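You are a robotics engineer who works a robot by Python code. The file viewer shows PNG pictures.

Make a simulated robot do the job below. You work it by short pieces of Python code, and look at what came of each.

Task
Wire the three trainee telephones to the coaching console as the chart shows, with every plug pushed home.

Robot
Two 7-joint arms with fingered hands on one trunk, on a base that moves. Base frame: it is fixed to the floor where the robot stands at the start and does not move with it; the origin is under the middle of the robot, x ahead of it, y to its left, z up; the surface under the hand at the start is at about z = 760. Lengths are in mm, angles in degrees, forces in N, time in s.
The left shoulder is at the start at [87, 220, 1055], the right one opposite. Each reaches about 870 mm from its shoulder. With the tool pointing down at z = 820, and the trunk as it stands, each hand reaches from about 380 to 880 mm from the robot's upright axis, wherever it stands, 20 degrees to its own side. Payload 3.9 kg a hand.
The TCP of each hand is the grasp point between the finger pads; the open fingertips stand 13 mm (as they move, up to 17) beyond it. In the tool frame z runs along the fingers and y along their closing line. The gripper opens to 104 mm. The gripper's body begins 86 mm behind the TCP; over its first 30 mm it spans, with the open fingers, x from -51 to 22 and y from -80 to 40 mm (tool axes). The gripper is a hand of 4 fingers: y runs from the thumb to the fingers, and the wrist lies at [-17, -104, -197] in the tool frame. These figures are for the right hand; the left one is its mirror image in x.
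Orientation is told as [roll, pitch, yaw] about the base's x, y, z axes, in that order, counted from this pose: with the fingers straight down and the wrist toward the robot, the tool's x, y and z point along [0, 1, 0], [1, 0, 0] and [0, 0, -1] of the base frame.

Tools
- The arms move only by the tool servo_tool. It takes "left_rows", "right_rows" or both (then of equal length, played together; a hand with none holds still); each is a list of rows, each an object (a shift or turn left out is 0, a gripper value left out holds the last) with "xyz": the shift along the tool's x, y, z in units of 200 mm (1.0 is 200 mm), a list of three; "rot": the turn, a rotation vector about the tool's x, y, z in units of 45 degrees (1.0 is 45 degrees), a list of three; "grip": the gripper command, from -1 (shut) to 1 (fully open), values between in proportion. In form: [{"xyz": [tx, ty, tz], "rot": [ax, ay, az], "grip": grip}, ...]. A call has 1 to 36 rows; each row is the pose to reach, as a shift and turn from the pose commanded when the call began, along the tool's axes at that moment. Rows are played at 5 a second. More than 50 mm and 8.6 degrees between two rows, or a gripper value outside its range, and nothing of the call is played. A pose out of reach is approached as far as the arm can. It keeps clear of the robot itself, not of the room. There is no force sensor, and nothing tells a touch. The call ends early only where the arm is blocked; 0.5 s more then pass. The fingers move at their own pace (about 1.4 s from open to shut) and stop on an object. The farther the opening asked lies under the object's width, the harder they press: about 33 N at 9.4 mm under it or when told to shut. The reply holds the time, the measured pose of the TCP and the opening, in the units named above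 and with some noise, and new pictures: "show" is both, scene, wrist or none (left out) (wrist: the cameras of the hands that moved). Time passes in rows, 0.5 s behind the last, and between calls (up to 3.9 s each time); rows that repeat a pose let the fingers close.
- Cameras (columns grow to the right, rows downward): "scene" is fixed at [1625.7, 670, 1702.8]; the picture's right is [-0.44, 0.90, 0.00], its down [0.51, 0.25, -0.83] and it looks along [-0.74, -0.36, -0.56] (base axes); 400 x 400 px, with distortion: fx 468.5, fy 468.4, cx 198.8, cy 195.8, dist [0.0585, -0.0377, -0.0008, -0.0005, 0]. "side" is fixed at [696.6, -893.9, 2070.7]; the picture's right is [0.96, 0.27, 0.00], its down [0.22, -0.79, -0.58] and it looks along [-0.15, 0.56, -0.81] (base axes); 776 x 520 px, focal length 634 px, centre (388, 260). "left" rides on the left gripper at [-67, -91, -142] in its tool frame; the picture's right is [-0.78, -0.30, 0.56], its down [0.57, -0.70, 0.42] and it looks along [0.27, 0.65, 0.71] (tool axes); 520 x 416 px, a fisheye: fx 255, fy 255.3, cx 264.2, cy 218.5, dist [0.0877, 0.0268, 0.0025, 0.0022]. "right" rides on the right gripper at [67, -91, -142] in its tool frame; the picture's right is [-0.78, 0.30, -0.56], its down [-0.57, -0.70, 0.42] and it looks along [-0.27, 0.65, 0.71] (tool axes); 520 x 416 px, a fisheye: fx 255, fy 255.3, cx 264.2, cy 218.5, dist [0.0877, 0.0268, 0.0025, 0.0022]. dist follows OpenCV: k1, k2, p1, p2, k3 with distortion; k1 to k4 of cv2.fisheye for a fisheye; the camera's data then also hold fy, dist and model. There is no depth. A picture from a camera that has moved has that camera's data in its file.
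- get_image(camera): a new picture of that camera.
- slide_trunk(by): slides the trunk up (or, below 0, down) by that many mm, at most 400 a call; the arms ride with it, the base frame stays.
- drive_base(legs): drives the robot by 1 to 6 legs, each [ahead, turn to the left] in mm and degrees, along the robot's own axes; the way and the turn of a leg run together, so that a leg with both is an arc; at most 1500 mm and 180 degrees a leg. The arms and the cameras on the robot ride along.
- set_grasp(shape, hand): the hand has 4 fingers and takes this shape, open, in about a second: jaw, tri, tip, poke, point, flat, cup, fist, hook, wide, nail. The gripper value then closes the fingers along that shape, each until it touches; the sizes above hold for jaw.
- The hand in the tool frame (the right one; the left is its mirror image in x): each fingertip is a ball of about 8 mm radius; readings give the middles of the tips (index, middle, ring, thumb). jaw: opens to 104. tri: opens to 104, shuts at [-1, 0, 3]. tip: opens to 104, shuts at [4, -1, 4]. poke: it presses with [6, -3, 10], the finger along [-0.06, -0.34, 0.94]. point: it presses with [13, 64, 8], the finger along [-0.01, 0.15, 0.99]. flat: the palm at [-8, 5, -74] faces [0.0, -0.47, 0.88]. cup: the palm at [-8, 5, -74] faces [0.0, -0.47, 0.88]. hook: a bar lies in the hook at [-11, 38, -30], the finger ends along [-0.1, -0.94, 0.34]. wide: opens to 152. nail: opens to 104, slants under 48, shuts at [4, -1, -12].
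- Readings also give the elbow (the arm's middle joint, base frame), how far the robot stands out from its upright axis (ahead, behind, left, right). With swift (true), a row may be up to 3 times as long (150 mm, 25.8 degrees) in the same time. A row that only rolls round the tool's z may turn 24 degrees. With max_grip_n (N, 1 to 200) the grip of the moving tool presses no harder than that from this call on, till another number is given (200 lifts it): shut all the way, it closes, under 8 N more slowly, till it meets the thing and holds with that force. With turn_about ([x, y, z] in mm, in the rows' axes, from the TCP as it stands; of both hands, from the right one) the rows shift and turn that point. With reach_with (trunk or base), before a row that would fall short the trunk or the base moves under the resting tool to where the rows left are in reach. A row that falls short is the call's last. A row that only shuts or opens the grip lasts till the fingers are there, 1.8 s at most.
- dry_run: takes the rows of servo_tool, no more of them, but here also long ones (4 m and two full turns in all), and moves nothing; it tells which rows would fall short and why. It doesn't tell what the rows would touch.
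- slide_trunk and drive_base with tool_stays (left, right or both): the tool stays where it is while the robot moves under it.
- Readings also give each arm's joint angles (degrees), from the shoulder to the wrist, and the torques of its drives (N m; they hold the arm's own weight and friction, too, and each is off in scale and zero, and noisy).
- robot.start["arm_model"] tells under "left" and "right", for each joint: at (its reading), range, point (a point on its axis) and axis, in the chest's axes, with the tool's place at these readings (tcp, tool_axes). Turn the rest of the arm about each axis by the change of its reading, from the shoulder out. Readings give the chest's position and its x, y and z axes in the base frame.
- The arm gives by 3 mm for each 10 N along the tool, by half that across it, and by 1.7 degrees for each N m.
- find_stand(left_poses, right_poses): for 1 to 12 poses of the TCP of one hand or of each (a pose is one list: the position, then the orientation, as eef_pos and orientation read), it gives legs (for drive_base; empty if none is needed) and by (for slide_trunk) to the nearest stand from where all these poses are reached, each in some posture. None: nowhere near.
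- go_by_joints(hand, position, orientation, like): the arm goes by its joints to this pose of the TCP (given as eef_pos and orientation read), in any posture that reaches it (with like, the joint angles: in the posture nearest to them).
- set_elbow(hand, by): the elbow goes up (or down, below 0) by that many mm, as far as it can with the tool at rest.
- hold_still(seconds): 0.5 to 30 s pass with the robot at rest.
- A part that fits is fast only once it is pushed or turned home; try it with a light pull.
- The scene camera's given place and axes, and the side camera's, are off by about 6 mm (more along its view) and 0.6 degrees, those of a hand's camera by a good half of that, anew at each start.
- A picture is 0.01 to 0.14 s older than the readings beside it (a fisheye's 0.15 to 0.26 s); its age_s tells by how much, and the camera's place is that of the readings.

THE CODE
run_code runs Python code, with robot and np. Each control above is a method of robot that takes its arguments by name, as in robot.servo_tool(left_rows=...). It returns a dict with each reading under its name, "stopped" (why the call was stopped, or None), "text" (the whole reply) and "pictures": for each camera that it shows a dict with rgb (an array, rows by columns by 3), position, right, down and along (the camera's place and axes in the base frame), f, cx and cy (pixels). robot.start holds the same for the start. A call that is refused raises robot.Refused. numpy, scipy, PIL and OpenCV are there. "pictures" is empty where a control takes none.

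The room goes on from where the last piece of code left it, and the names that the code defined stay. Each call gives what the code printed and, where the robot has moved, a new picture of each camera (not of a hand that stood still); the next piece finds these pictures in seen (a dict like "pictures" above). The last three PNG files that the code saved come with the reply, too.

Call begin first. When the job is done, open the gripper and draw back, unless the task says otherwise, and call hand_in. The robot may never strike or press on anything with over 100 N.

Request:
begin()

```text
The code runs in /workdir/runs/start0.
t: 0.0
left_eef_pos: [580.2, 155.4, 1000.1]
left_orientation: [0.0, -0.1, 0.0]
left_finger_gap: 103.6
left_shape: jaw
left_fingertips: [[-11.9, 59.2, 3.3], [11.0, 60.1, 3.3], [35.2, 60.1, -0.8], [-0.3, -60.1, 0.6]]
left_joint angles: [54.5, 48.2, -25.5, 118.4, 49.9, -106.3, 53.5]
left_joint torques: [14.68, 5.98, 5.97, 1.43, -1.02, 0.47, -0.23]
left_elbow: [310.2, 391.3, 974.3]
right_eef_pos: [515.8, -364.6, 1096.9]
right_orientation: [0.1, 0.0, 0.0]
right_finger_gap: 103.6
right_shape: jaw
right_fingertips: [[12.6, 59.1, 2.8], [-10.7, 59.7, 4.1], [-34.5, 59.2, -0.4], [-0.2, -60.0, 0.8]]
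right_joint angles: [49.1, 109.3, -19.2, 116.3, 100.8, -75.8, 34.1]
right_joint torques: [9.07, 5.63, 7.94, -3.02, -1.39, 0.58, -0.06]
right_elbow: [104.9, -490.3, 1159.1]
trunk travel left (down, up): [-500.0, 440.0]
robot x, y, heading: [0.6, 1.9, 0.2]
stands out: [657.0, 235.0, 467.0, 567.0]
chest position: [0.6, -0.4, 1047.4]
chest axes: [[1.0, 0.0, -0.0002], [0.0, 1.0, 0.0001], [0.0002, -0.0001, 1.0]]
at 0 s; pictures: scene, right, left, side
```

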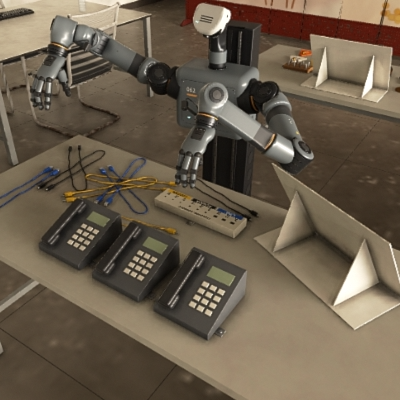

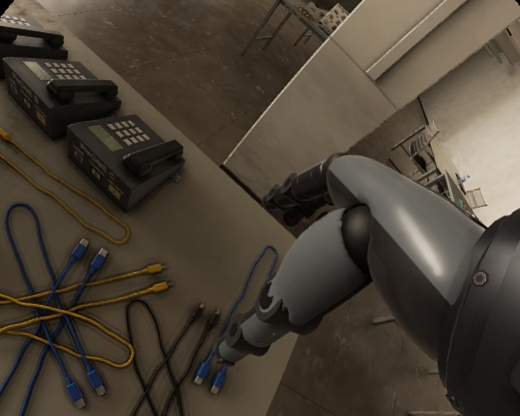

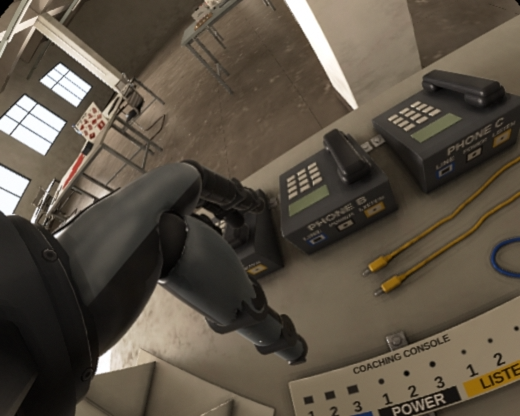

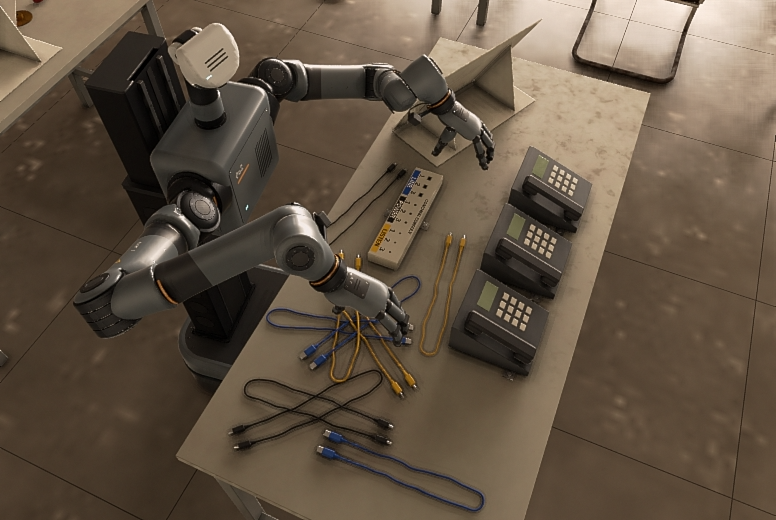

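```python
import numpy as np, cv2, json, time
from PIL import Image
print(robot.start.keys())
for k,v in robot.start['pictures'].items():
    print(k, {kk:(vv if kk!='rgb' else vv.shape) for kk,vv in v.items()})
print(robot.start['arm_model'])
def save(rgb,name,scale=2,crop=None):
    im=Image.fromarray(np.asarray(rgb).astype(np.uint8))
    if crop: im=im.crop(crop)
    im=im.resize((int(im.width*scale),int(im.height*scale)),Image.LANCZOS)
    im.save(name)
P=robot.start['pictures']
save(P['side']['rgb'],'a.png',3,(170,130,620,520))
save(P['scene']['rgb'],'b.png',3)
save(P['left']['rgb'],'c.png',2.5)
```

```text
dict_keys(['stopped', 'text', 't', 'left_eef_pos', 'left_orientation', 'left_finger_gap', 'left_shape', 'left_fingertips', 'left_joint angles', 'left_joint torques', 'left_elbow', 'right_eef_pos', 'right_orientation', 'right_finger_gap', 'right_shape', 'right_fingertips', 'right_joint angles', 'right_joint torques', 'right_elbow', 'trunk travel left (down, up)', 'robot x, y, heading', 'stands out', 'chest position', 'chest axes', 'pictures', 'arm_model'])
scene {'position': array([1625.7,  670. , 1702.8]), 'right': array([-0.4365,  0.8997,  0.    ]), 'down': array([ 0.5073,  0.2461, -0.8259]), 'along': array([-0.743 , -0.3605, -0.5639]), 'f': 468.5, 'cx': 198.8, 'cy': 195.8, 'fy': 468.4, 'dist': array([ 0.0585, -0.0377, -0.0008, -0.0005,  0.    ]), 'model': 'radial', 'age_s': 0.04, 'rgb': (400, 400, 3)}
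right {'position': array([ 424.3, -298.7, 1240.8]), 'right': array([ 0.2958, -0.7761,  0.557 ]), 'down': array([-0.7025, -0.5719, -0.4237]), 'along': array([ 0.6473, -0.2659, -0.7143]), 'f': 255.0, 'cx': 264.2, 'cy': 218.5, 'fy': 255.3, 'dist': array([0.0877, 0.0268, 0.0025, 0.0022]), 'model': 'fisheye', 'age_s': 0.2, 'rgb': (416, 520, 3)}
left {'position': array([ 488.6,   88. , 1145.1]), 'right': array([-0.2966, -0.7763, -0.5563]), 'down': array([-0.7021,  0.5722, -0.424 ]), 'along': array([ 0.6475,  0.2648, -0.7146]), 'f': 255.0, 'cx': 264.2, 'cy': 218.5, 'fy': 255.3, 'dist': array([0.0877, 0.0268, 0.0025, 0.0022]), 'model': 'fisheye', 'age_s': 0.189, 'rgb': (416, 520, 3)}
side {'position': array([ 696.6, -893.9, 2070.7]), 'right': array([0.9642, 0.2651, 0.    ]), 'down': array([ 0.216 , -0.7859, -0.5794]), 'along': array([-0.1536,  0.5587, -0.815 ]), 'f': 633.8, 'cx': 388.0, 'cy': 260.0, 'age_s': 0.031, 'rgb': (520, 776, 3)}
{'left': {'at': [54.51, 48.23, -25.45, 118.4, 49.85, -106.26, 53.46], 'range': [[-66.0, 170.0], [-23.0, 147.0], [-147.0, 147.0], [2.0, 144.0], [-164.0, 164.0], [-115.0, 115.0], [-172.0, 172.0]], 'point': [[69.8, 153.6, 0.1], [86.6, 220.6, 8.3], [147.1, 276.0, -19.7], [309.3, 389.7, -71.0], [369.0, 314.8, -10.9], [475.2, 172.7, 150.5], [508.3, 172.7, 106.5]], 'axis': [[0.0, -0.9554, -0.2955], [0.5804, -0.2406, 0.778], [-0.6977, -0.6395, 0.3227], [0.1297, -0.5559, -0.8211], [-0.2878, 0.7713, -0.5677], [-0.6416, -0.5953, -0.4836], [-0.6019, 0.0, 0.7986]], 'slides': [False, False, False, False, False, False, False], 'tcp': [579.6, 155.9, -46.1], 'tool_axes': [[0.0, 1.0, 0.0], [1.0, 0.0, 0.0001], [0.0001, 0.0, -1.0]]}, 'right': {'at': [49.05, 109.28, -19.2, 116.31, 100.76, -75.83, 34.06], 'range': [[-66.0, 170.0], [-23.0, 147.0], [-147.0, 147.0], [2.0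, 144.0], [-164.0, 164.0], [-115.0, 115.0], [-172.0, 172.0]], 'point': [[69.8, -153.5, 0.1], [85.3, -220.9, 6.9], [82.9, -303.1, 34.5], [103.2, -490.9, 113.2], [200.0, -455.3, 159.5], [410.4, -380.8, 247.1], [443.5, -380.8, 203.2]], 'axis': [[0.0, -0.9553, 0.2956], [-0.6552, -0.2233, -0.7217], [-0.0277, -0.9476, 0.3183], [-0.4975, 0.2892, 0.8179], [0.7895, 0.5416, 0.2887], [0.4461, -0.8294, 0.3363], [0.602, 0.0, -0.7985]], 'slides': [False, False, False, False, False, False, False], 'tcp': [514.9, -364.0, 50.6], 'tool_axes': [[0.0014, 1.0, 0.001], [1.0, -0.0014, 0.0002], [0.0002, 0.001, -1.0]]}}
at 0 s; pictures: a.png, b.png, c.png
```

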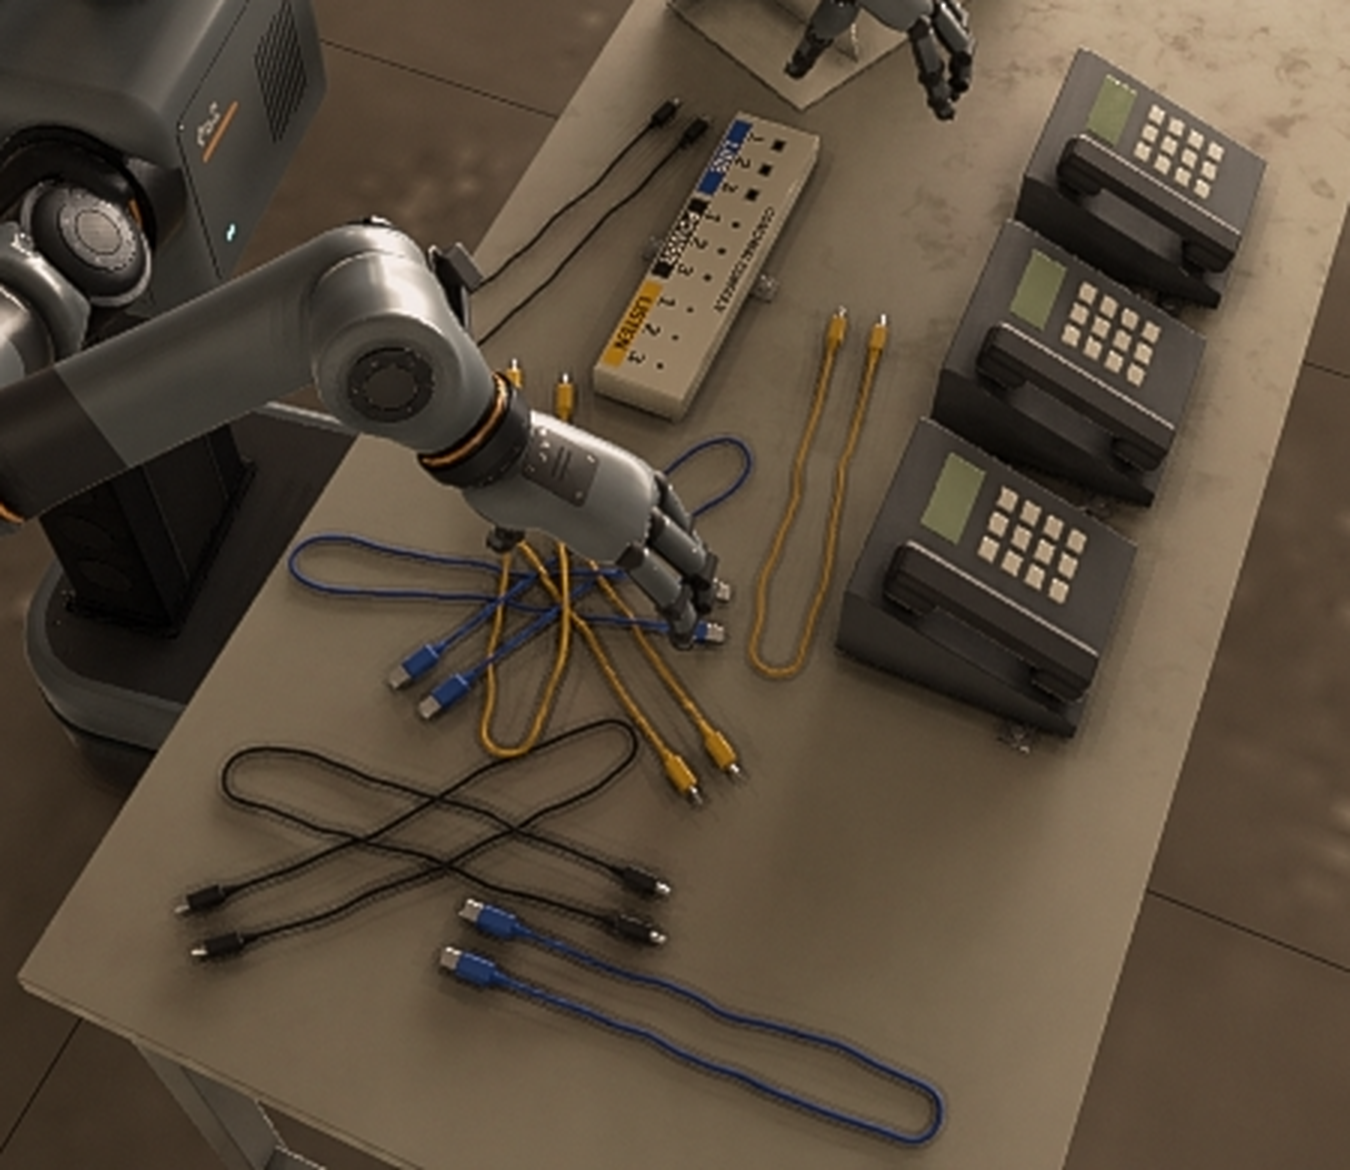

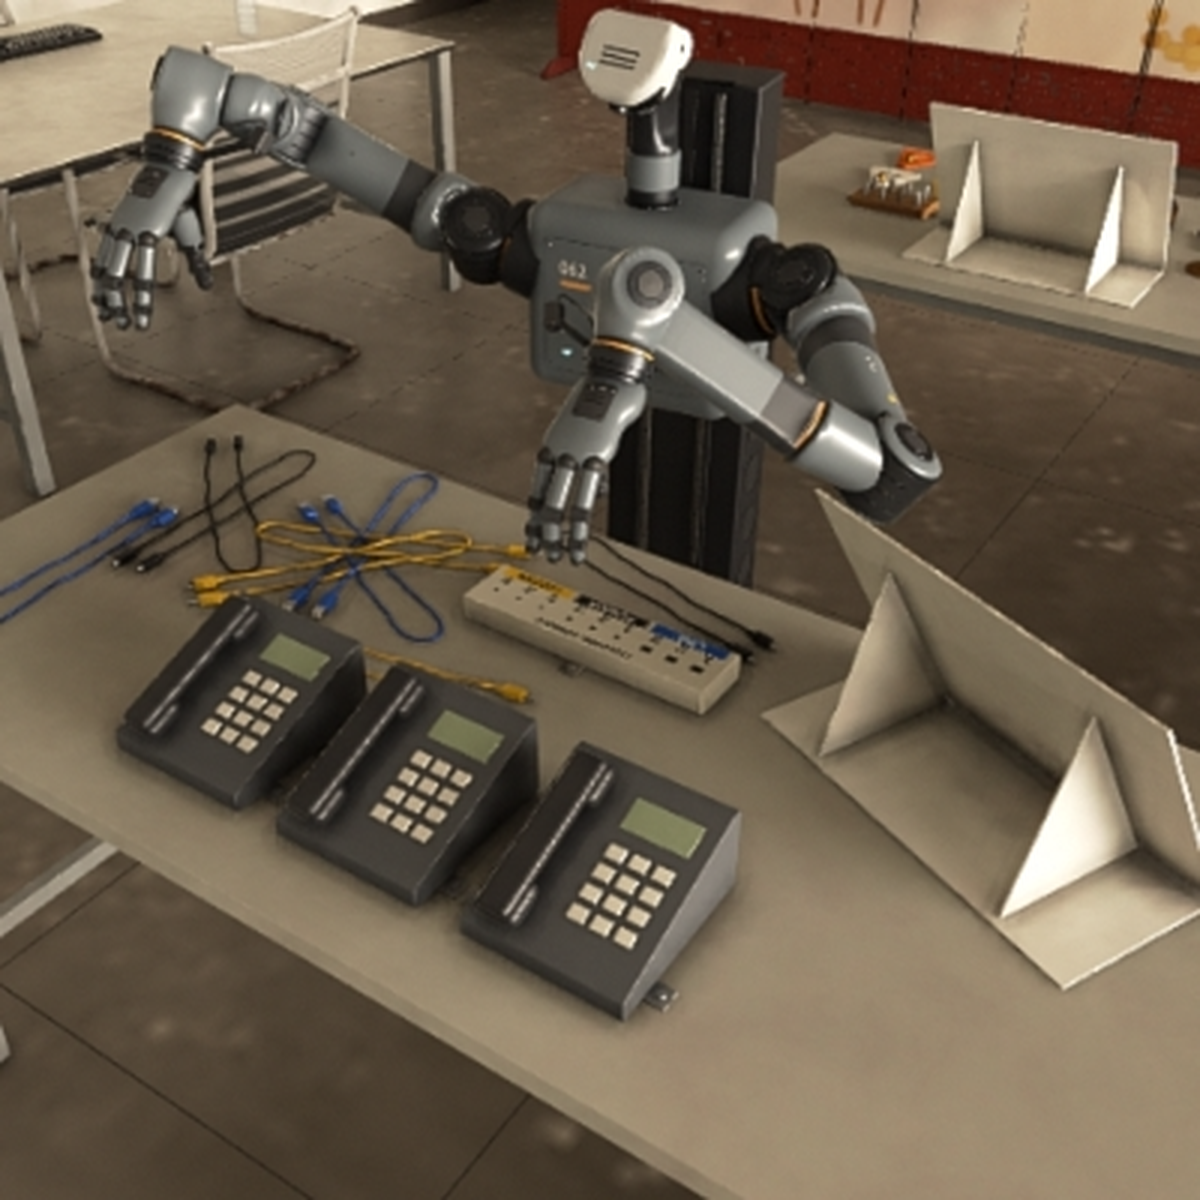

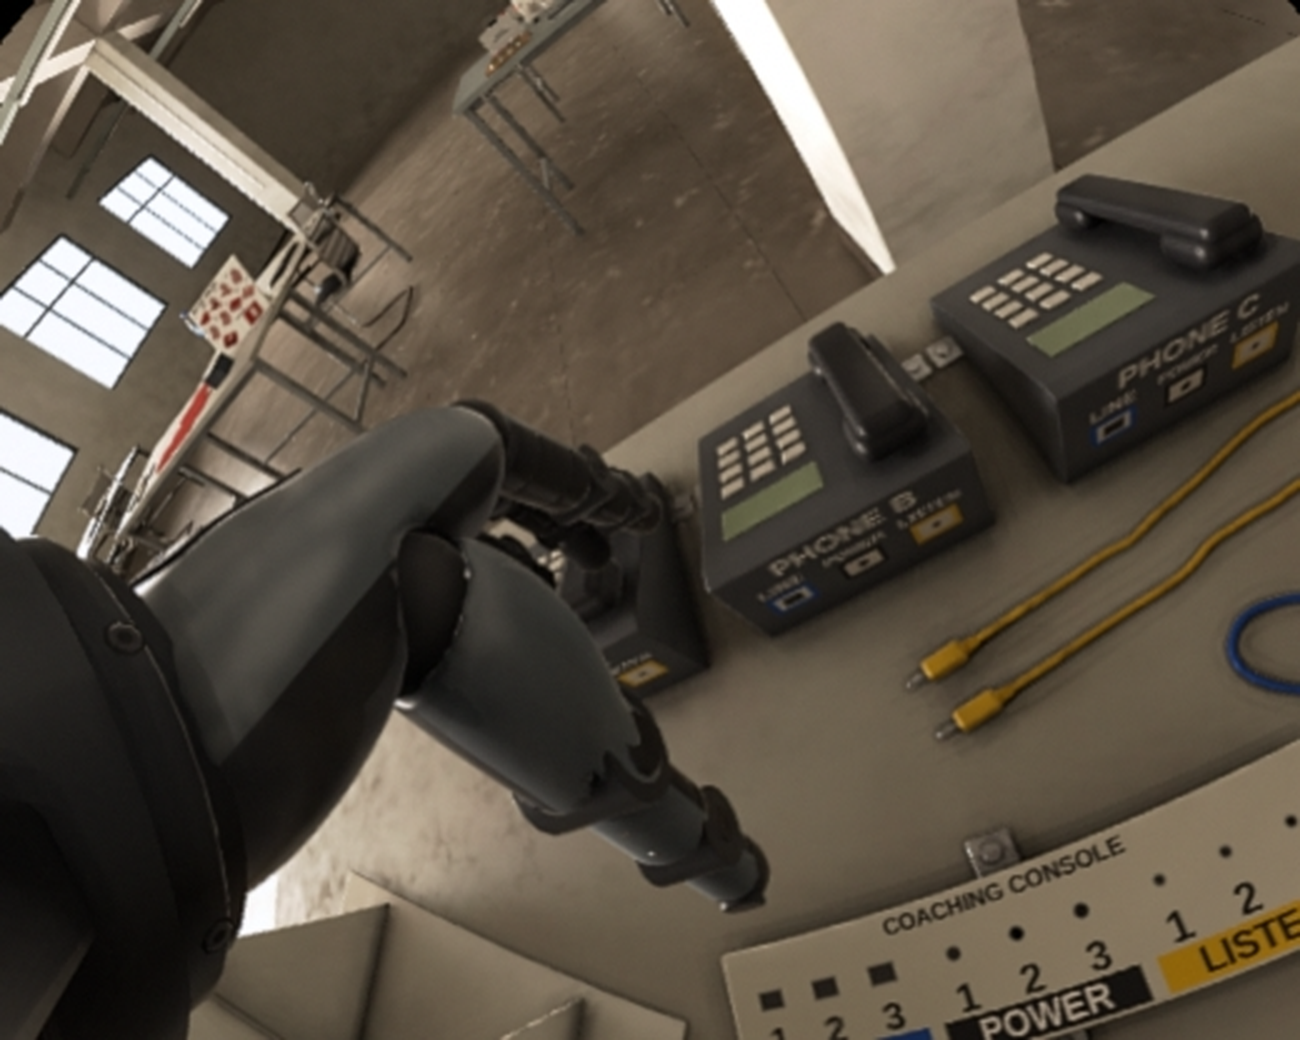

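```python
lib = r'''
import numpy as np, cv2, json, time, pickle
from PIL import Image, ImageDraw
from scipy.spatial.transform import Rotation as Rot, Slerp
np.set_printoptions(precision=2,suppress=True,linewidth=160)
A=lambda *a: np.array(a[0] if len(a)==1 else a,float)
def unit(v):
    v=np.array(v,float); return v/np.linalg.norm(v)
R0=np.array([[0,1,0],[1,0,0],[0,0,-1.]]).T
def rpy2R(o): return Rot.from_euler('xyz',o,degrees=True).as_matrix()@R0
def R2rpy(R): return Rot.from_matrix(R@R0.T).as_euler('xyz',degrees=True)
def rv(axis,deg): return Rot.from_rotvec(unit(axis)*np.radians(deg)).as_matrix()
def camR(c):
    M=np.array([c['right'],c['down'],c['along']],float).T
    u,s,vt=np.linalg.svd(M); return u@vt
def proj(c,P):
    P=np.asarray(P,float); sh=P.shape[:-1]; P=P.reshape(-1,3)
    q=(P-np.asarray(c['position']))@camR(c)
    fx=c['f']; fy=c.get('fy',fx); m=c.get('model')
    if m=='fisheye':
        r=np.hypot(q[:,0],q[:,1]); th=np.arctan2(r,q[:,2]); k=c['dist']
        td=th*(1+k[0]*th**2+k[1]*th**4+k[2]*th**6+k[3]*th**8)
        s=td/np.maximum(r,1e-9); x=q[:,0]*s; y=q[:,1]*s
    else:
        x=q[:,0]/q[:,2]; y=q[:,1]/q[:,2]
        if m=='radial':
            k1,k2,p1,p2,k3=c['dist']; r2=x*x+y*y; d=1+k1*r2+k2*r2*r2+k3*r2**3
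            x,y=x*d+2*p1*x*y+p2*(r2+2*x*x), y*d+p1*(r2+2*y*y)+2*p2*x*y
    return np.stack([fx*x+c['cx'],fy*y+c['cy']],-1).reshape(sh+(2,))
def ray(c,uv):
    fx=c['f']; fy=c.get('fy',fx); m=c.get('model')
    x=(uv[0]-c['cx'])/fx; y=(uv[1]-c['cy'])/fy
    if m=='fisheye':
        td=np.hypot(x,y); th=td; k=c['dist']
        for i in range(30):
            f=th*(1+k[0]*th**2+k[1]*th**4+k[2]*th**6+k[3]*th**8)-td
            th-=f/(1+3*k[0]*th**2+5*k[1]*th**4+7*k[2]*th**6+9*k[3]*th**8)
        s=np.sin(th)/max(td,1e-9); d=np.array([x*s,y*s,np.cos(th)])
    else:
        if m=='radial':
            p=cv2.undistortPoints(np.array([[[x,y]]]),np.eye(3),np.array(c['dist']))[0,0]; x,y=p
        d=unit([x,y,1])
    return camR(c)@d
def onplane(c,uv,z=760,n=(0,0,1),p0=None):
    d=ray(c,uv); o=np.asarray(c['position'],float); n=A(n)
    if p0 is None: p0=A(0,0,z)
    return o+d*((p0-o)@n)/(d@n)
def tri(obs):
    M=np.zeros((3,3)); b=np.zeros(3)
    for c,uv in obs:
        d=ray(c,uv); Q=np.eye(3)-np.outer(d,d); M+=Q; b+=Q@np.asarray(c['position'])
    p=np.linalg.solve(M,b)
    return p,[float(np.round(np.linalg.norm(proj(c,p)-A(uv)),2)) for c,uv in obs]
def save(rgb,name,scale=2,crop=None,gamma=1):
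    a=np.asarray(rgb).astype(np.uint8)
    if gamma!=1: a=(255*(a/255.)**gamma).astype(np.uint8)
    im=Image.fromarray(a)
    if crop: im=im.crop(crop)
    if scale!=1: im=im.resize((int(im.width*scale),int(im.height*scale)),Image.LANCZOS)
    im.save(name)
def plane_view(c,o,ex,ey,w,h,s):
    # picture of a plane: centre o, ex to the right, ey down, w x h mm, s px per mm
    u=(np.arange(int(w*s))+.5)/s-w/2; v=(np.arange(int(h*s))+.5)/s-h/2
    U,V=np.meshgrid(u,v); P=A(o)+U[...,None]*A(ex)+V[...,None]*A(ey)
    m=proj(c,P).astype(np.float32)
    return cv2.remap(np.ascontiguousarray(c['rgb']),m[...,0],m[...,1],cv2.INTER_CUBIC)
def top(c,x0,x1,y0,y1,z=760,s=1.5,grid=50,gamma=.7):
    # up = +x, left = +y
    im=plane_view(c,((x0+x1)/2,(y0+y1)/2,z),(0,-1,0),(-1,0,0),y1-y0,x1-x0,s)
    im=(255*(im/255.)**gamma).astype(np.uint8)
    if grid:
        ov=im.copy()
        for x in range(int(np.ceil(x0/grid)*grid),int(x1)+1,grid):
            r=int(round((x1-x)*s-.5)); cv2.line(ov,(0,r),(ov.shape[1],r),(0,255,255),1)
        for y in range(int(np.ceil(y0/grid)*grid),int(y1)+1,grid):
            q=int(round((y1-y)*s-.5)); cv2.line(ov,(q,0),(q,ov.shape[0]),(0,255,255),1)
        im=cv2.addWeighted(im,.8,ov,.2,0)
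        for x in range(int(np.ceil(x0/grid)*grid),int(x1)+1,grid):
            cv2.putText(im,str(x),(2,int((x1-x)*s)-2),0,.45,(255,255,255),1,cv2.LINE_AA)
        for y in range(int(np.ceil(y0/grid)*grid),int(y1)+1,grid):
            cv2.putText(im,str(y),(int((y1-y)*s)+2,12),0,.45,(255,255,255),1,cv2.LINE_AA)
    return im
def look(c,target,fov=60,size=800,up=(0,0,1),gamma=.75):
    o=A(c['position']); d=unit(A(target)-o); ex=unit(np.cross(d,up)); ey=np.cross(d,ex)
    w=2*100*np.tan(np.radians(fov/2))
    im=plane_view(c,o+100*d,ex,ey,w,w,size/w+1e-9)
    return (255*(im/255.)**gamma).astype(np.uint8)
'''
open('lib.py','w').write(lib); exec(lib)
S0=robot.start['pictures']
save(top(S0['side'],200,1100,-750,750,s=1.0),'a.png',1)
save(top(S0['scene'],200,1100,-750,750,s=1.0),'b.png',1)
print(tri([(S0['side'],(541,20)),(S0['scene'],(393,245))]))
print(tri([(S0['side'],(437,166)),(S0['scene'],(254,238))]))
print(tri([(S0['side'],(535,101)),(S0['scene'],(354,329))]))
print(tri([(S0['side'],(177,455)),(S0['scene'],(79,135))]))
```

```text
(array([ 697.44,  711.99, 1020.58]), [3.95, 4.82])
(array([509.  , 333.79, 767.75]), [5.34, 4.73])
(array([735.8 , 681.95, 766.02]), [4.44, 5.38])
(array([ 175.01, -603.34,  766.13]), [7.68, 3.63])
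at 0 s; pictures: a.png, b.png
```

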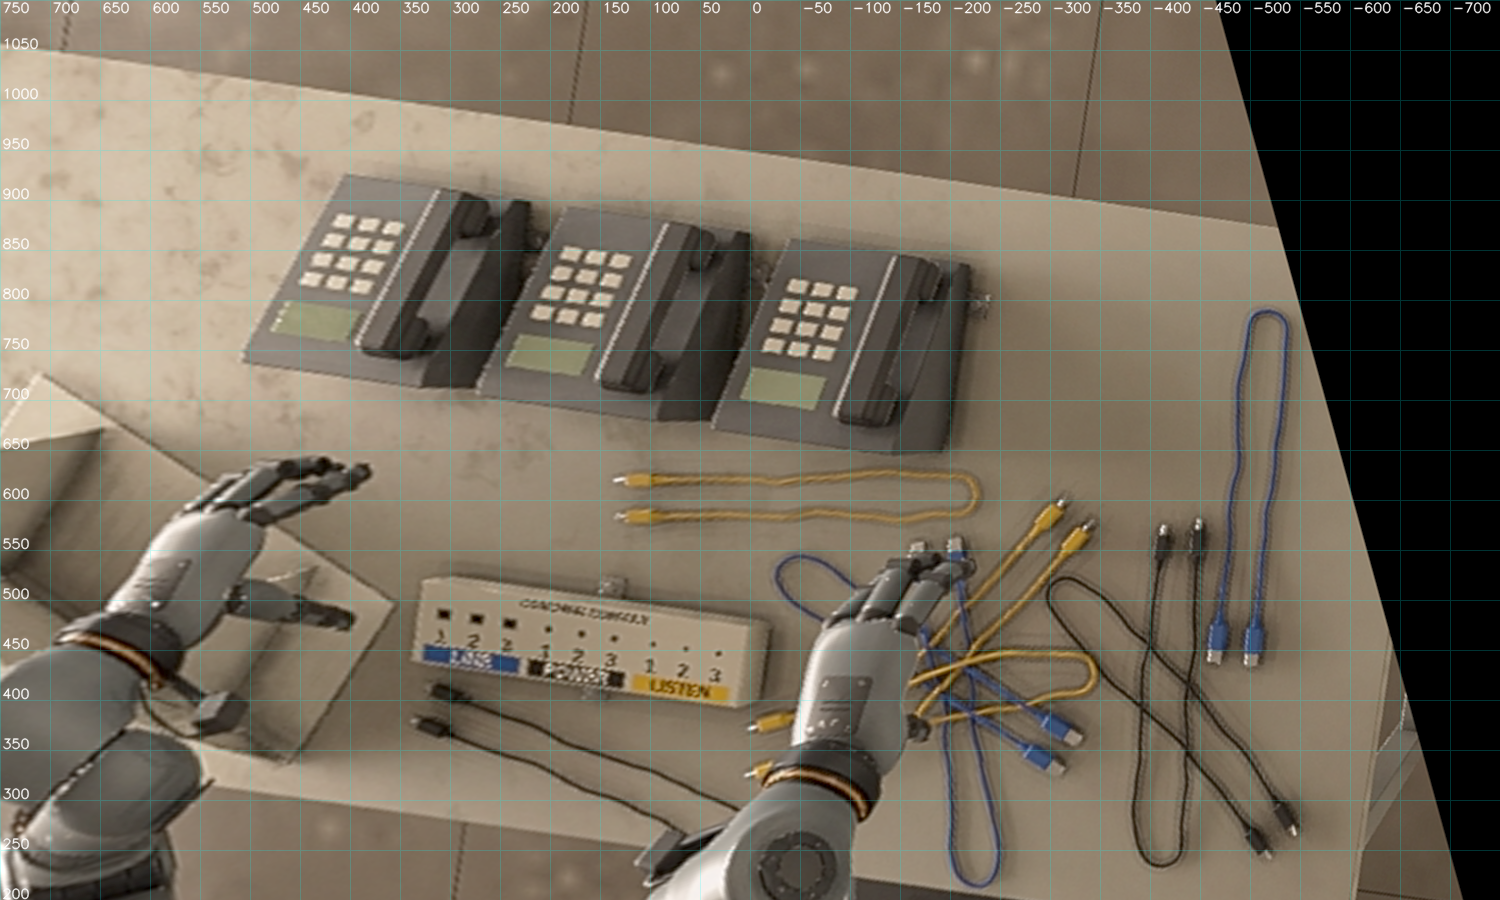

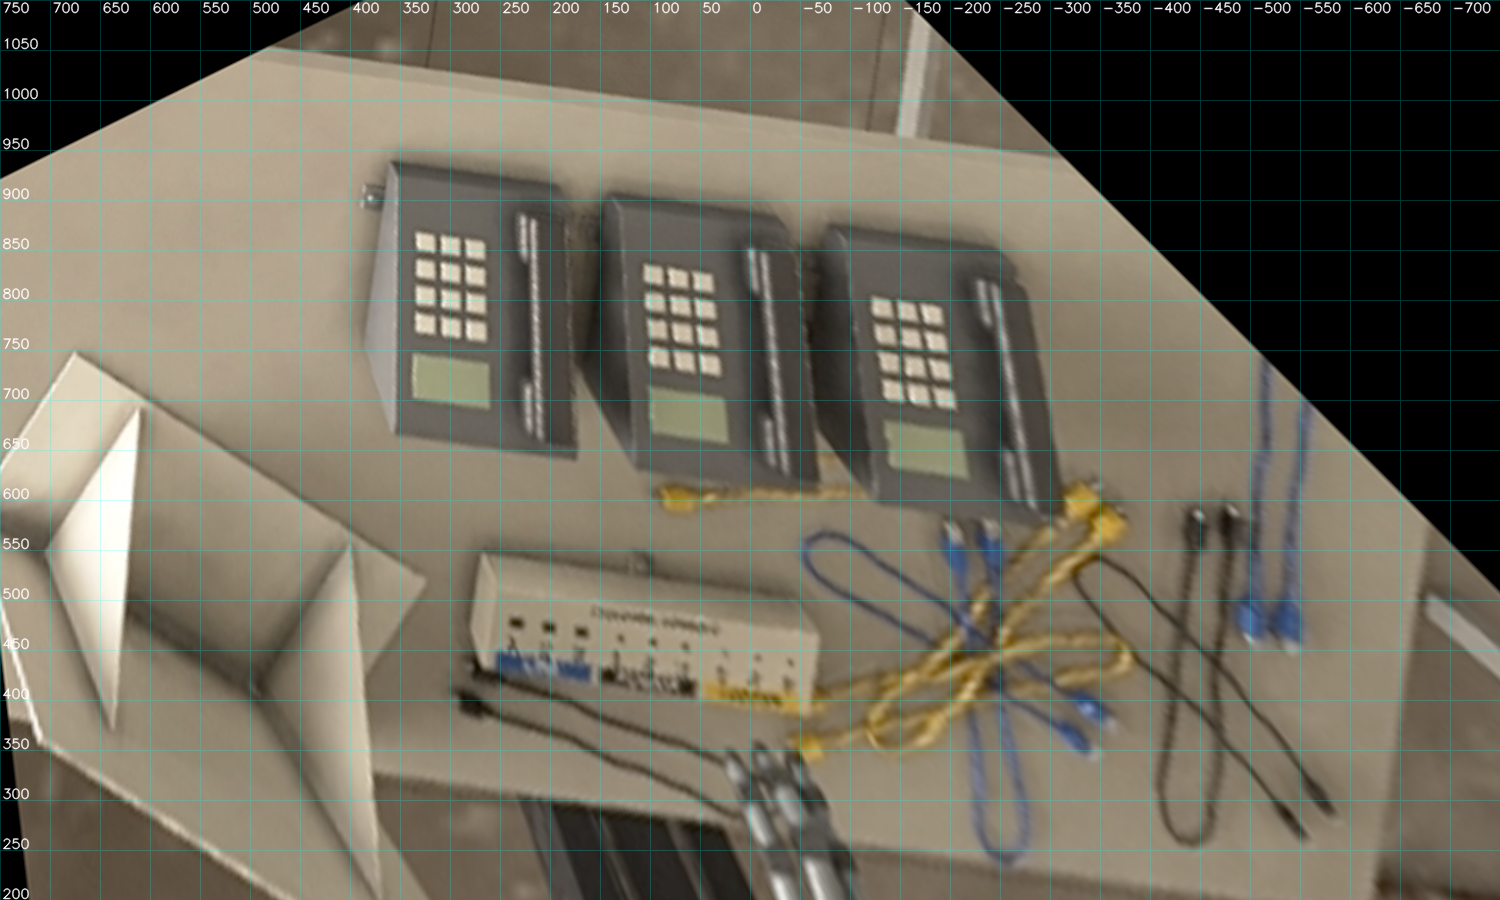

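```python
lib2 = r'''
ST={'last':None,'cmd':{}, 'grip':{'left':1.0,'right':1.0}}
def meas(h,r=None):
    r=r or ST['last']; return A(r[h+'_eef_pos']), rpy2R(r[h+'_orientation'])
def sync(h=None):
    for k in ([h] if h else ['left','right']): ST['cmd'][k]=meas(k)
def rep(h,r=None):
    r=r or ST['last']
    p,R=meas(h,r); pc,Rc=ST['cmd'][h]
    print(h,'t',r['t'],'pos',p,'rpy',A(r[h+'_orientation']),'gap',r[h+'_finger_gap'],'err',p-pc,np.degrees(Rot.from_matrix(R@Rc.T).as_rotvec()),'\n   q',A(r[h+'_joint angles']),'elbow',A(r[h+'_elbow']),'stopped',r['stopped'])
def mkrows(h,wps,step=30,astep=6,start=None):
    p0,Rs=start or ST['cmd'][h]; rows=[]; poses=[]; p,R=p0,Rs
    for w in wps:
        p1=A(w[0]) if w[0] is not None else p; R1=w[1] if len(w)>1 and w[1] is not None else R
        d=Rot.from_matrix(R.T@R1).as_rotvec()
        n=max(1,int(np.ceil(np.linalg.norm(p1-p)/step-1e-6)),int(np.ceil(np.degrees(np.linalg.norm(d))/astep-1e-6)))
        for i in range(1,n+1):
            poses.append((p+(p1-p)*i/n, R@Rot.from_rotvec(d*i/n).as_matrix()))
        p,R=p1,R1
    return poses
def torows(poses,start,grip=None):
    p0,Rs=start; rows=[]
    for p,R in poses:
        r={'xyz':[float(x) for x in Rs.T@(p-p0)/200],'rot':[float(x) for x in Rot.from_matrix(Rs.T@R).as_rotvec()/(np.pi/4)]}
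        if grip is not None: r['grip']=float(grip)
        rows.append(r)
    return rows
def path(h,wps,grip=None,step=30,astep=6,quiet=False,hold=0,**kw):
    poses=mkrows(h,wps,step,astep); poses+= [poses[-1]]*hold
    while poses:
        ch,poses=poses[:36],poses[36:]
        r=robot.servo_tool(**{h+'_rows':torows(ch,ST['cmd'][h],grip)},**kw); ST['last']=r
        ST['cmd'][h]=ch[-1]
        if grip is not None: ST['grip'][h]=grip
        if r['stopped'] or np.linalg.norm(meas(h)[0]-ch[-1][0])>12:
            print('!! STOP',r['stopped'],r['text'][:400]); rep(h); sync(h); raise RuntimeError('stopped')
    if not quiet: rep(h)
    return r
def move(h,p=None,R=None,**kw): return path(h,[(p,R)],**kw)
def rel(h,d,**kw): return move(h,ST['cmd'][h][0]+A(d),None,**kw)
def dry(h,wps,step=60,astep=15):
    poses=mkrows(h,wps,step,astep)
    r=robot.dry_run(**{h+'_rows':torows(poses[:36],ST['cmd'][h])}); print(len(poses),r['text']); return r
def trunk(by,**kw):
    r=robot.slide_trunk(by=by,**kw); ST['last']=r; sync(); print('trunk',r['chest position'],r['stopped']); return r
def drive(legs,**kw):
    r=robot.drive_base(legs=legs,**kw); ST['last']=r; sync(); print('base',r['robot x, y, heading'],r['stopped']); return r
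def shape(h,s):
    r=robot.set_grasp(shape=s,hand=h); ST['last']=r; ST['grip'][h]=1; print(r[h+'_fingertips'],r[h+'_finger_gap']); return r
def gbj(h,p,R,like=None):
    kw={} if like is None else {'like':[float(x) for x in like]}
    r=robot.go_by_joints(hand=h,position=[float(x) for x in p],orientation=[float(x) for x in R2rpy(R)],**kw); ST['last']=r; ST['cmd'][h]=(A(p),R); rep(h); return r
PICS=[]
def pic(cam):
    r=robot.get_image(camera=cam); c=r['pictures'][cam]; c['id']=len(PICS); c['cam']=cam
    if cam in('left','right'):
        c['cmd']=ST['cmd'][cam]
        if cam+'_eef_pos' in r: c['meas']=meas(cam,r)
        else: c['meas']=meas(cam)
    PICS.append(c); return c
'''
open('lib2.py','w').write(lib2); exec(lib2)
ST['last']=robot.start; sync()
print(onplane(S0['scene'],(272,163),1020))
r=trunk(200); print(r['text'])
r=dry('left',[((520,450,1230),rpy2R([0,0,0])),((350,700,1150),rpy2R([0,0,-10]))])
r=robot.get_image(camera='left'); print(r.keys()); print(r['text'])
```

```text
[ 483.66  349.82 1020.  ]
trunk [0.9, -1.1, 1247.2] None
t: 3.1
left_eef_pos: [579.9, 157.2, 1200.4]
left_orientation: [0.0, -0.1, 0.0]
left_finger_gap: 103.6
left_shape: jaw
left_fingertips: [[-11.9, 59.2, 3.3], [11.0, 60.1, 3.3], [35.2, 60.1, -0.8], [-0.3, -60.1, 0.6]]
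left_joint angles: [54.4, 48.2, -25.4, 118.4, 49.8, -106.3, 53.4]
left_joint torques: [14.77, 5.77, 6.17, 0.98, -0.94, 0.4, -0.22]
left_elbow: [308.6, 387.2, 1174.5]
right_eef_pos: [515.0, -363.2, 1297.1]
right_orientation: [0.1, 0.0, 0.0]
right_finger_gap: 103.6
right_shape: jaw
right_fingertips: [[12.6, 59.1, 2.8], [-10.7, 59.7, 4.1], [-34.7, 60.2, 0.6], [-0.2, -60.0, 0.8]]
right_joint angles: [48.7, 109.1, -18.8, 116.2, 100.6, -76.0, 34.0]
right_joint torques: [9.64, 5.22, 8.03, -2.92, -1.47, 0.44, -0.12]
right_elbow: [102.7, -489.6, 1359.7]
trunk travel left (down, up): [-700.0, 240.0]
robot x, y, heading: [0.6, 1.9, 0.2]
stands out: [658.0, 235.0, 467.0, 568.0]
chest position: [0.9, -1.1, 1247.2]
chest axes: [[1.0, 0.0, -0.0004], [0.0, 1.0, 0.0001], [0.0004, -0.0001, 1.0]]
12 every row is in reach
left fingertips at the last pose, as now bent (base frame): [[406.0, 676.0, 1148.0], [411.0, 699.0, 1147.0], [415.0, 723.0, 1151.0], [291.0, 709.0, 1150.0]]
dict_keys(['stopped', 'text', 'taken', 'pictures'])
taken
at 3 s; pictures: scene, right, left, side
```

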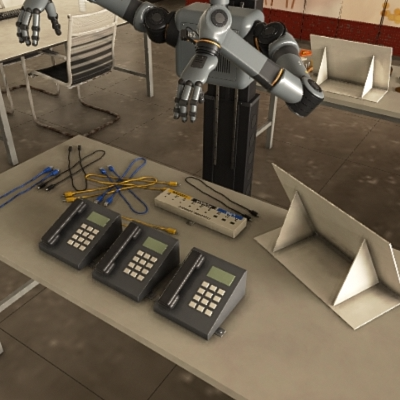

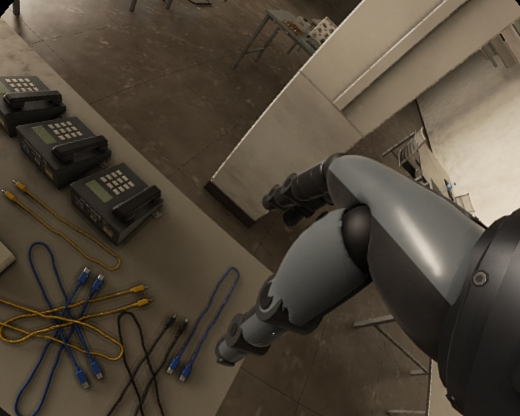

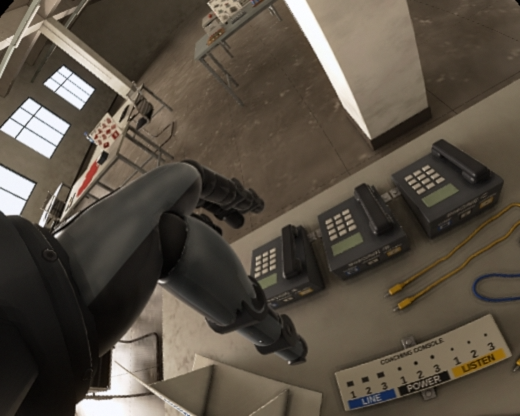

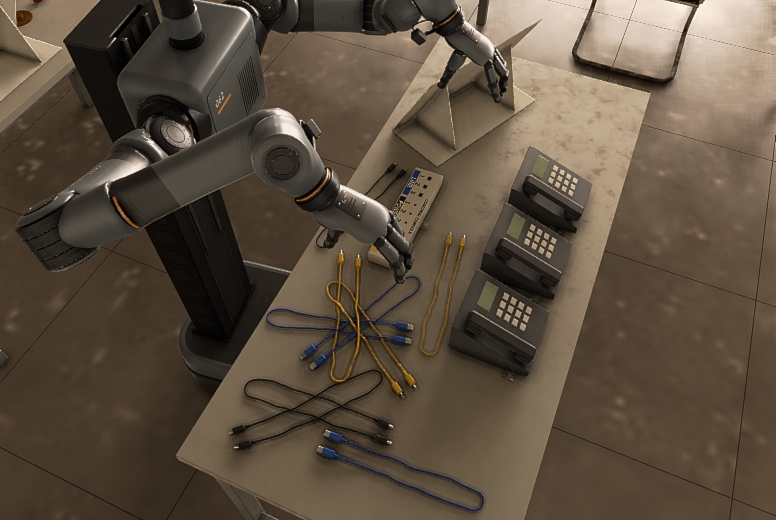

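```python
path('left',[((520,450,1230),rpy2R([0,0,0])),((350,720,1150),rpy2R([0,0,-10]))])
c=pic('left')
save(look(c,(517,576,890),fov=70,size=1000),'a.png',1)
```

```text
left t 7.9 pos [ 348.2  719.  1148.6] rpy [  0.    0.1 -10.2] gap 103.6 err [-1.8 -1.  -1.4] [ 0.02  0.1  -0.2 ] 
   q [  -3.8   69.9   54.7   76.2   77.9 -101.8  -38.1] elbow [  73.7  503.2 1170.4] stopped None
at 8 s; pictures: scene, left, side, a.png
```

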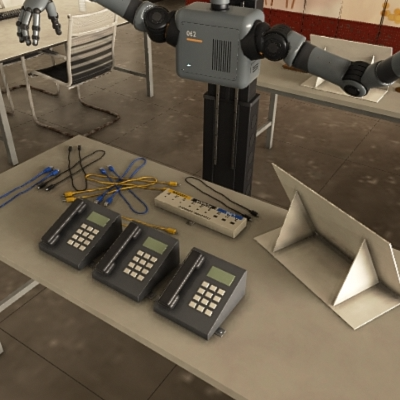

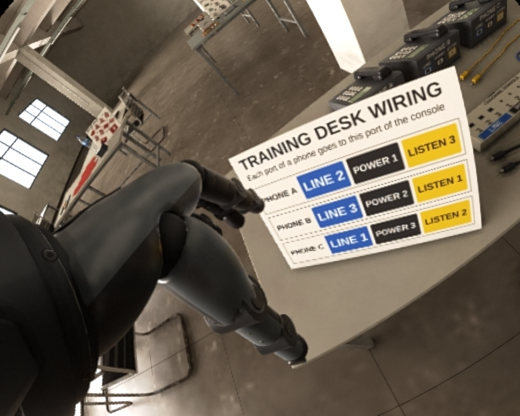

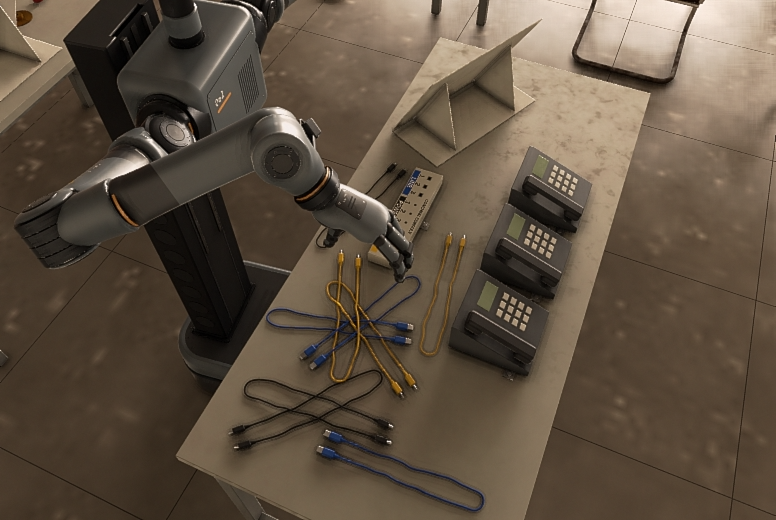

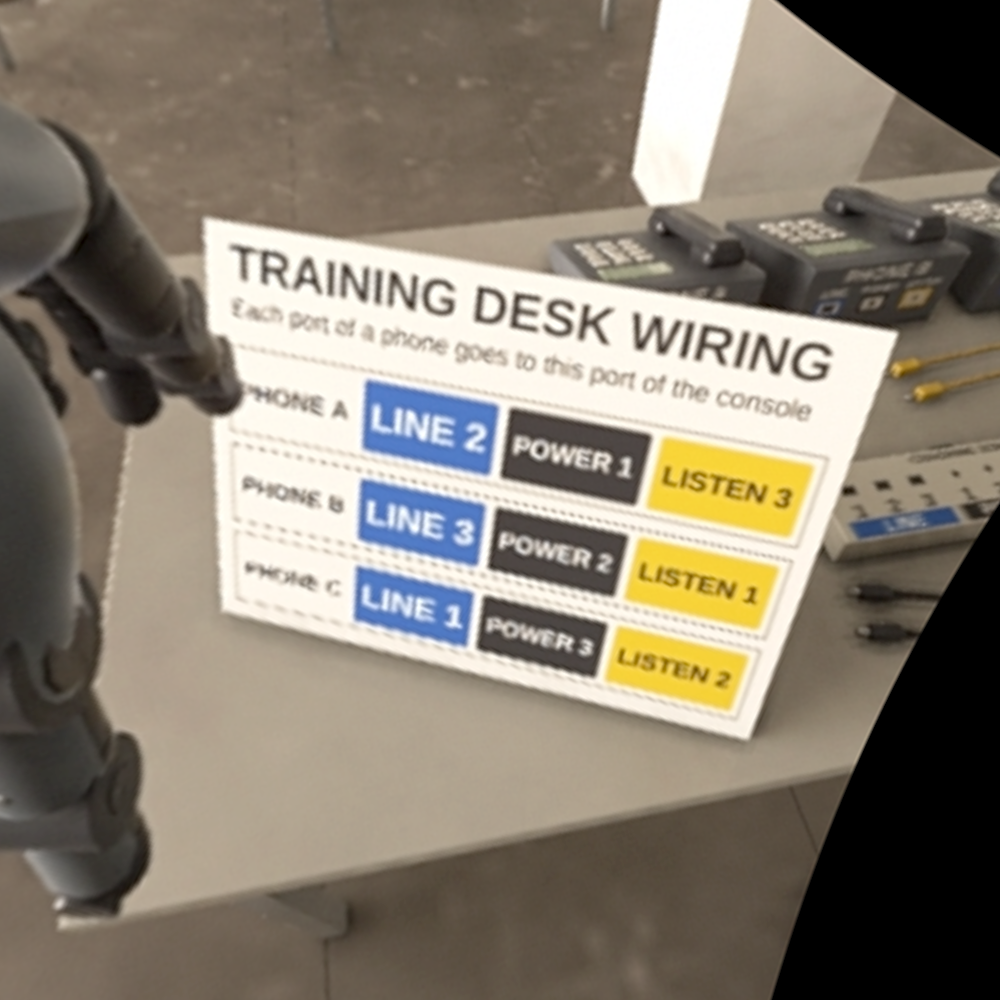

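```python
lib3 = r'''
AM=robot.start['arm_model']
def fk(h,q,chest=None):
    m=AM[h]; Rm=np.eye(3); t=np.zeros(3); pts=[]; axs=[]
    for i in range(7):
        a=unit(m['axis'][i]); p=A(m['point'][i])
        pts.append(Rm@p+t); axs.append(Rm@a)
        Ri=Rot.from_rotvec(a*np.radians(q[i]-m['at'][i])).as_matrix()
        t=t+Rm@(p-Ri@p); Rm=Rm@Ri
    p=Rm@A(m['tcp'])+t; R=Rm@A(m['tool_axes']).T
    if chest is None: chest=(A(ST['last']['chest position']),A(ST['last']['chest axes']).T)
    c,C=chest
    return C@p+c, C@R, A(pts)@C.T+c, A(axs)@C.T
def ik(h,p,R,q0,chest=None,it=80,margin=3):
    rg=A(AM[h]['range']); q=A(q0).copy(); lo=rg[:,0]+margin; hi=rg[:,1]-margin; mid=rg.mean(1); sp=(rg[:,1]-rg[:,0])/2
    for k in range(it):
        pp,RR,pts,axs=fk(h,q,chest)
        e=np.r_[p-pp,300*Rot.from_matrix(R@RR.T).as_rotvec()]
        J=np.vstack([np.cross(axs,pp-pts).T,300*axs.T])
        if np.linalg.norm(e)<.05 and k>25: break
        Ji=J.T@np.linalg.inv(J@J.T+100*np.eye(6))
        u=(q-mid)/sp; g=-.15*u**5/ (1 if k<it-15 else 1e3)
        dq=Ji@e+(np.eye(7)-np.linalg.pinv(J)@J)@g
        dq*=min(1,.35/np.abs(dq).max())
        q=np.clip(q+np.degrees(dq),lo,hi)
    pp,RR,pts,axs=fk(h,q,chest)
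    err=np.linalg.norm(np.r_[p-pp,300*Rot.from_matrix(R@RR.T).as_rotvec()])
    return q,err,float(np.min(np.minimum(q-rg[:,0],rg[:,1]-q))),pts
'''
open('lib3.py','w').write(lib3); exec(lib3)
p,R,pts,_=fk('left',ST['last']['left_joint angles']); print(p,R2rpy(R),pts)
path('left',[((520,450,1230),rpy2R([0,0,0])),((520,230,1180),rpy2R([0,0,0])),((520,220,1000),rpy2R([0,-15,0]))])
c=pic('left')
save(c['rgb'],'a.png',2.5,gamma=.8)
```

```text
[ 350.53  719.48 1149.71] [ -0.06   0.1  -10.16] [[  70.78  153.71 1248.81]
 [  69.42  223.25 1248.73]
 [  65.94  304.58 1218.96]
 [  76.21  503.28 1171.19]
 [ 135.24  583.8  1224.29]
 [ 251.07  754.62 1346.45]
 [ 283.6   748.7  1302.42]]
left t 14.1 pos [ 520.8  217.6 1001.1] rpy [  0.1 -14.7  -0.1] gap 103.6 err [ 0.8 -2.4  1.1] [ 0.1   0.3  -0.07] 
   q [  8.4  67.9 -31.7 137.3  12.5 -65.8  67. ] elbow [ 124.9  483.2 1126.5] stopped None
at 14 s; pictures: scene, left, side, a.png
```

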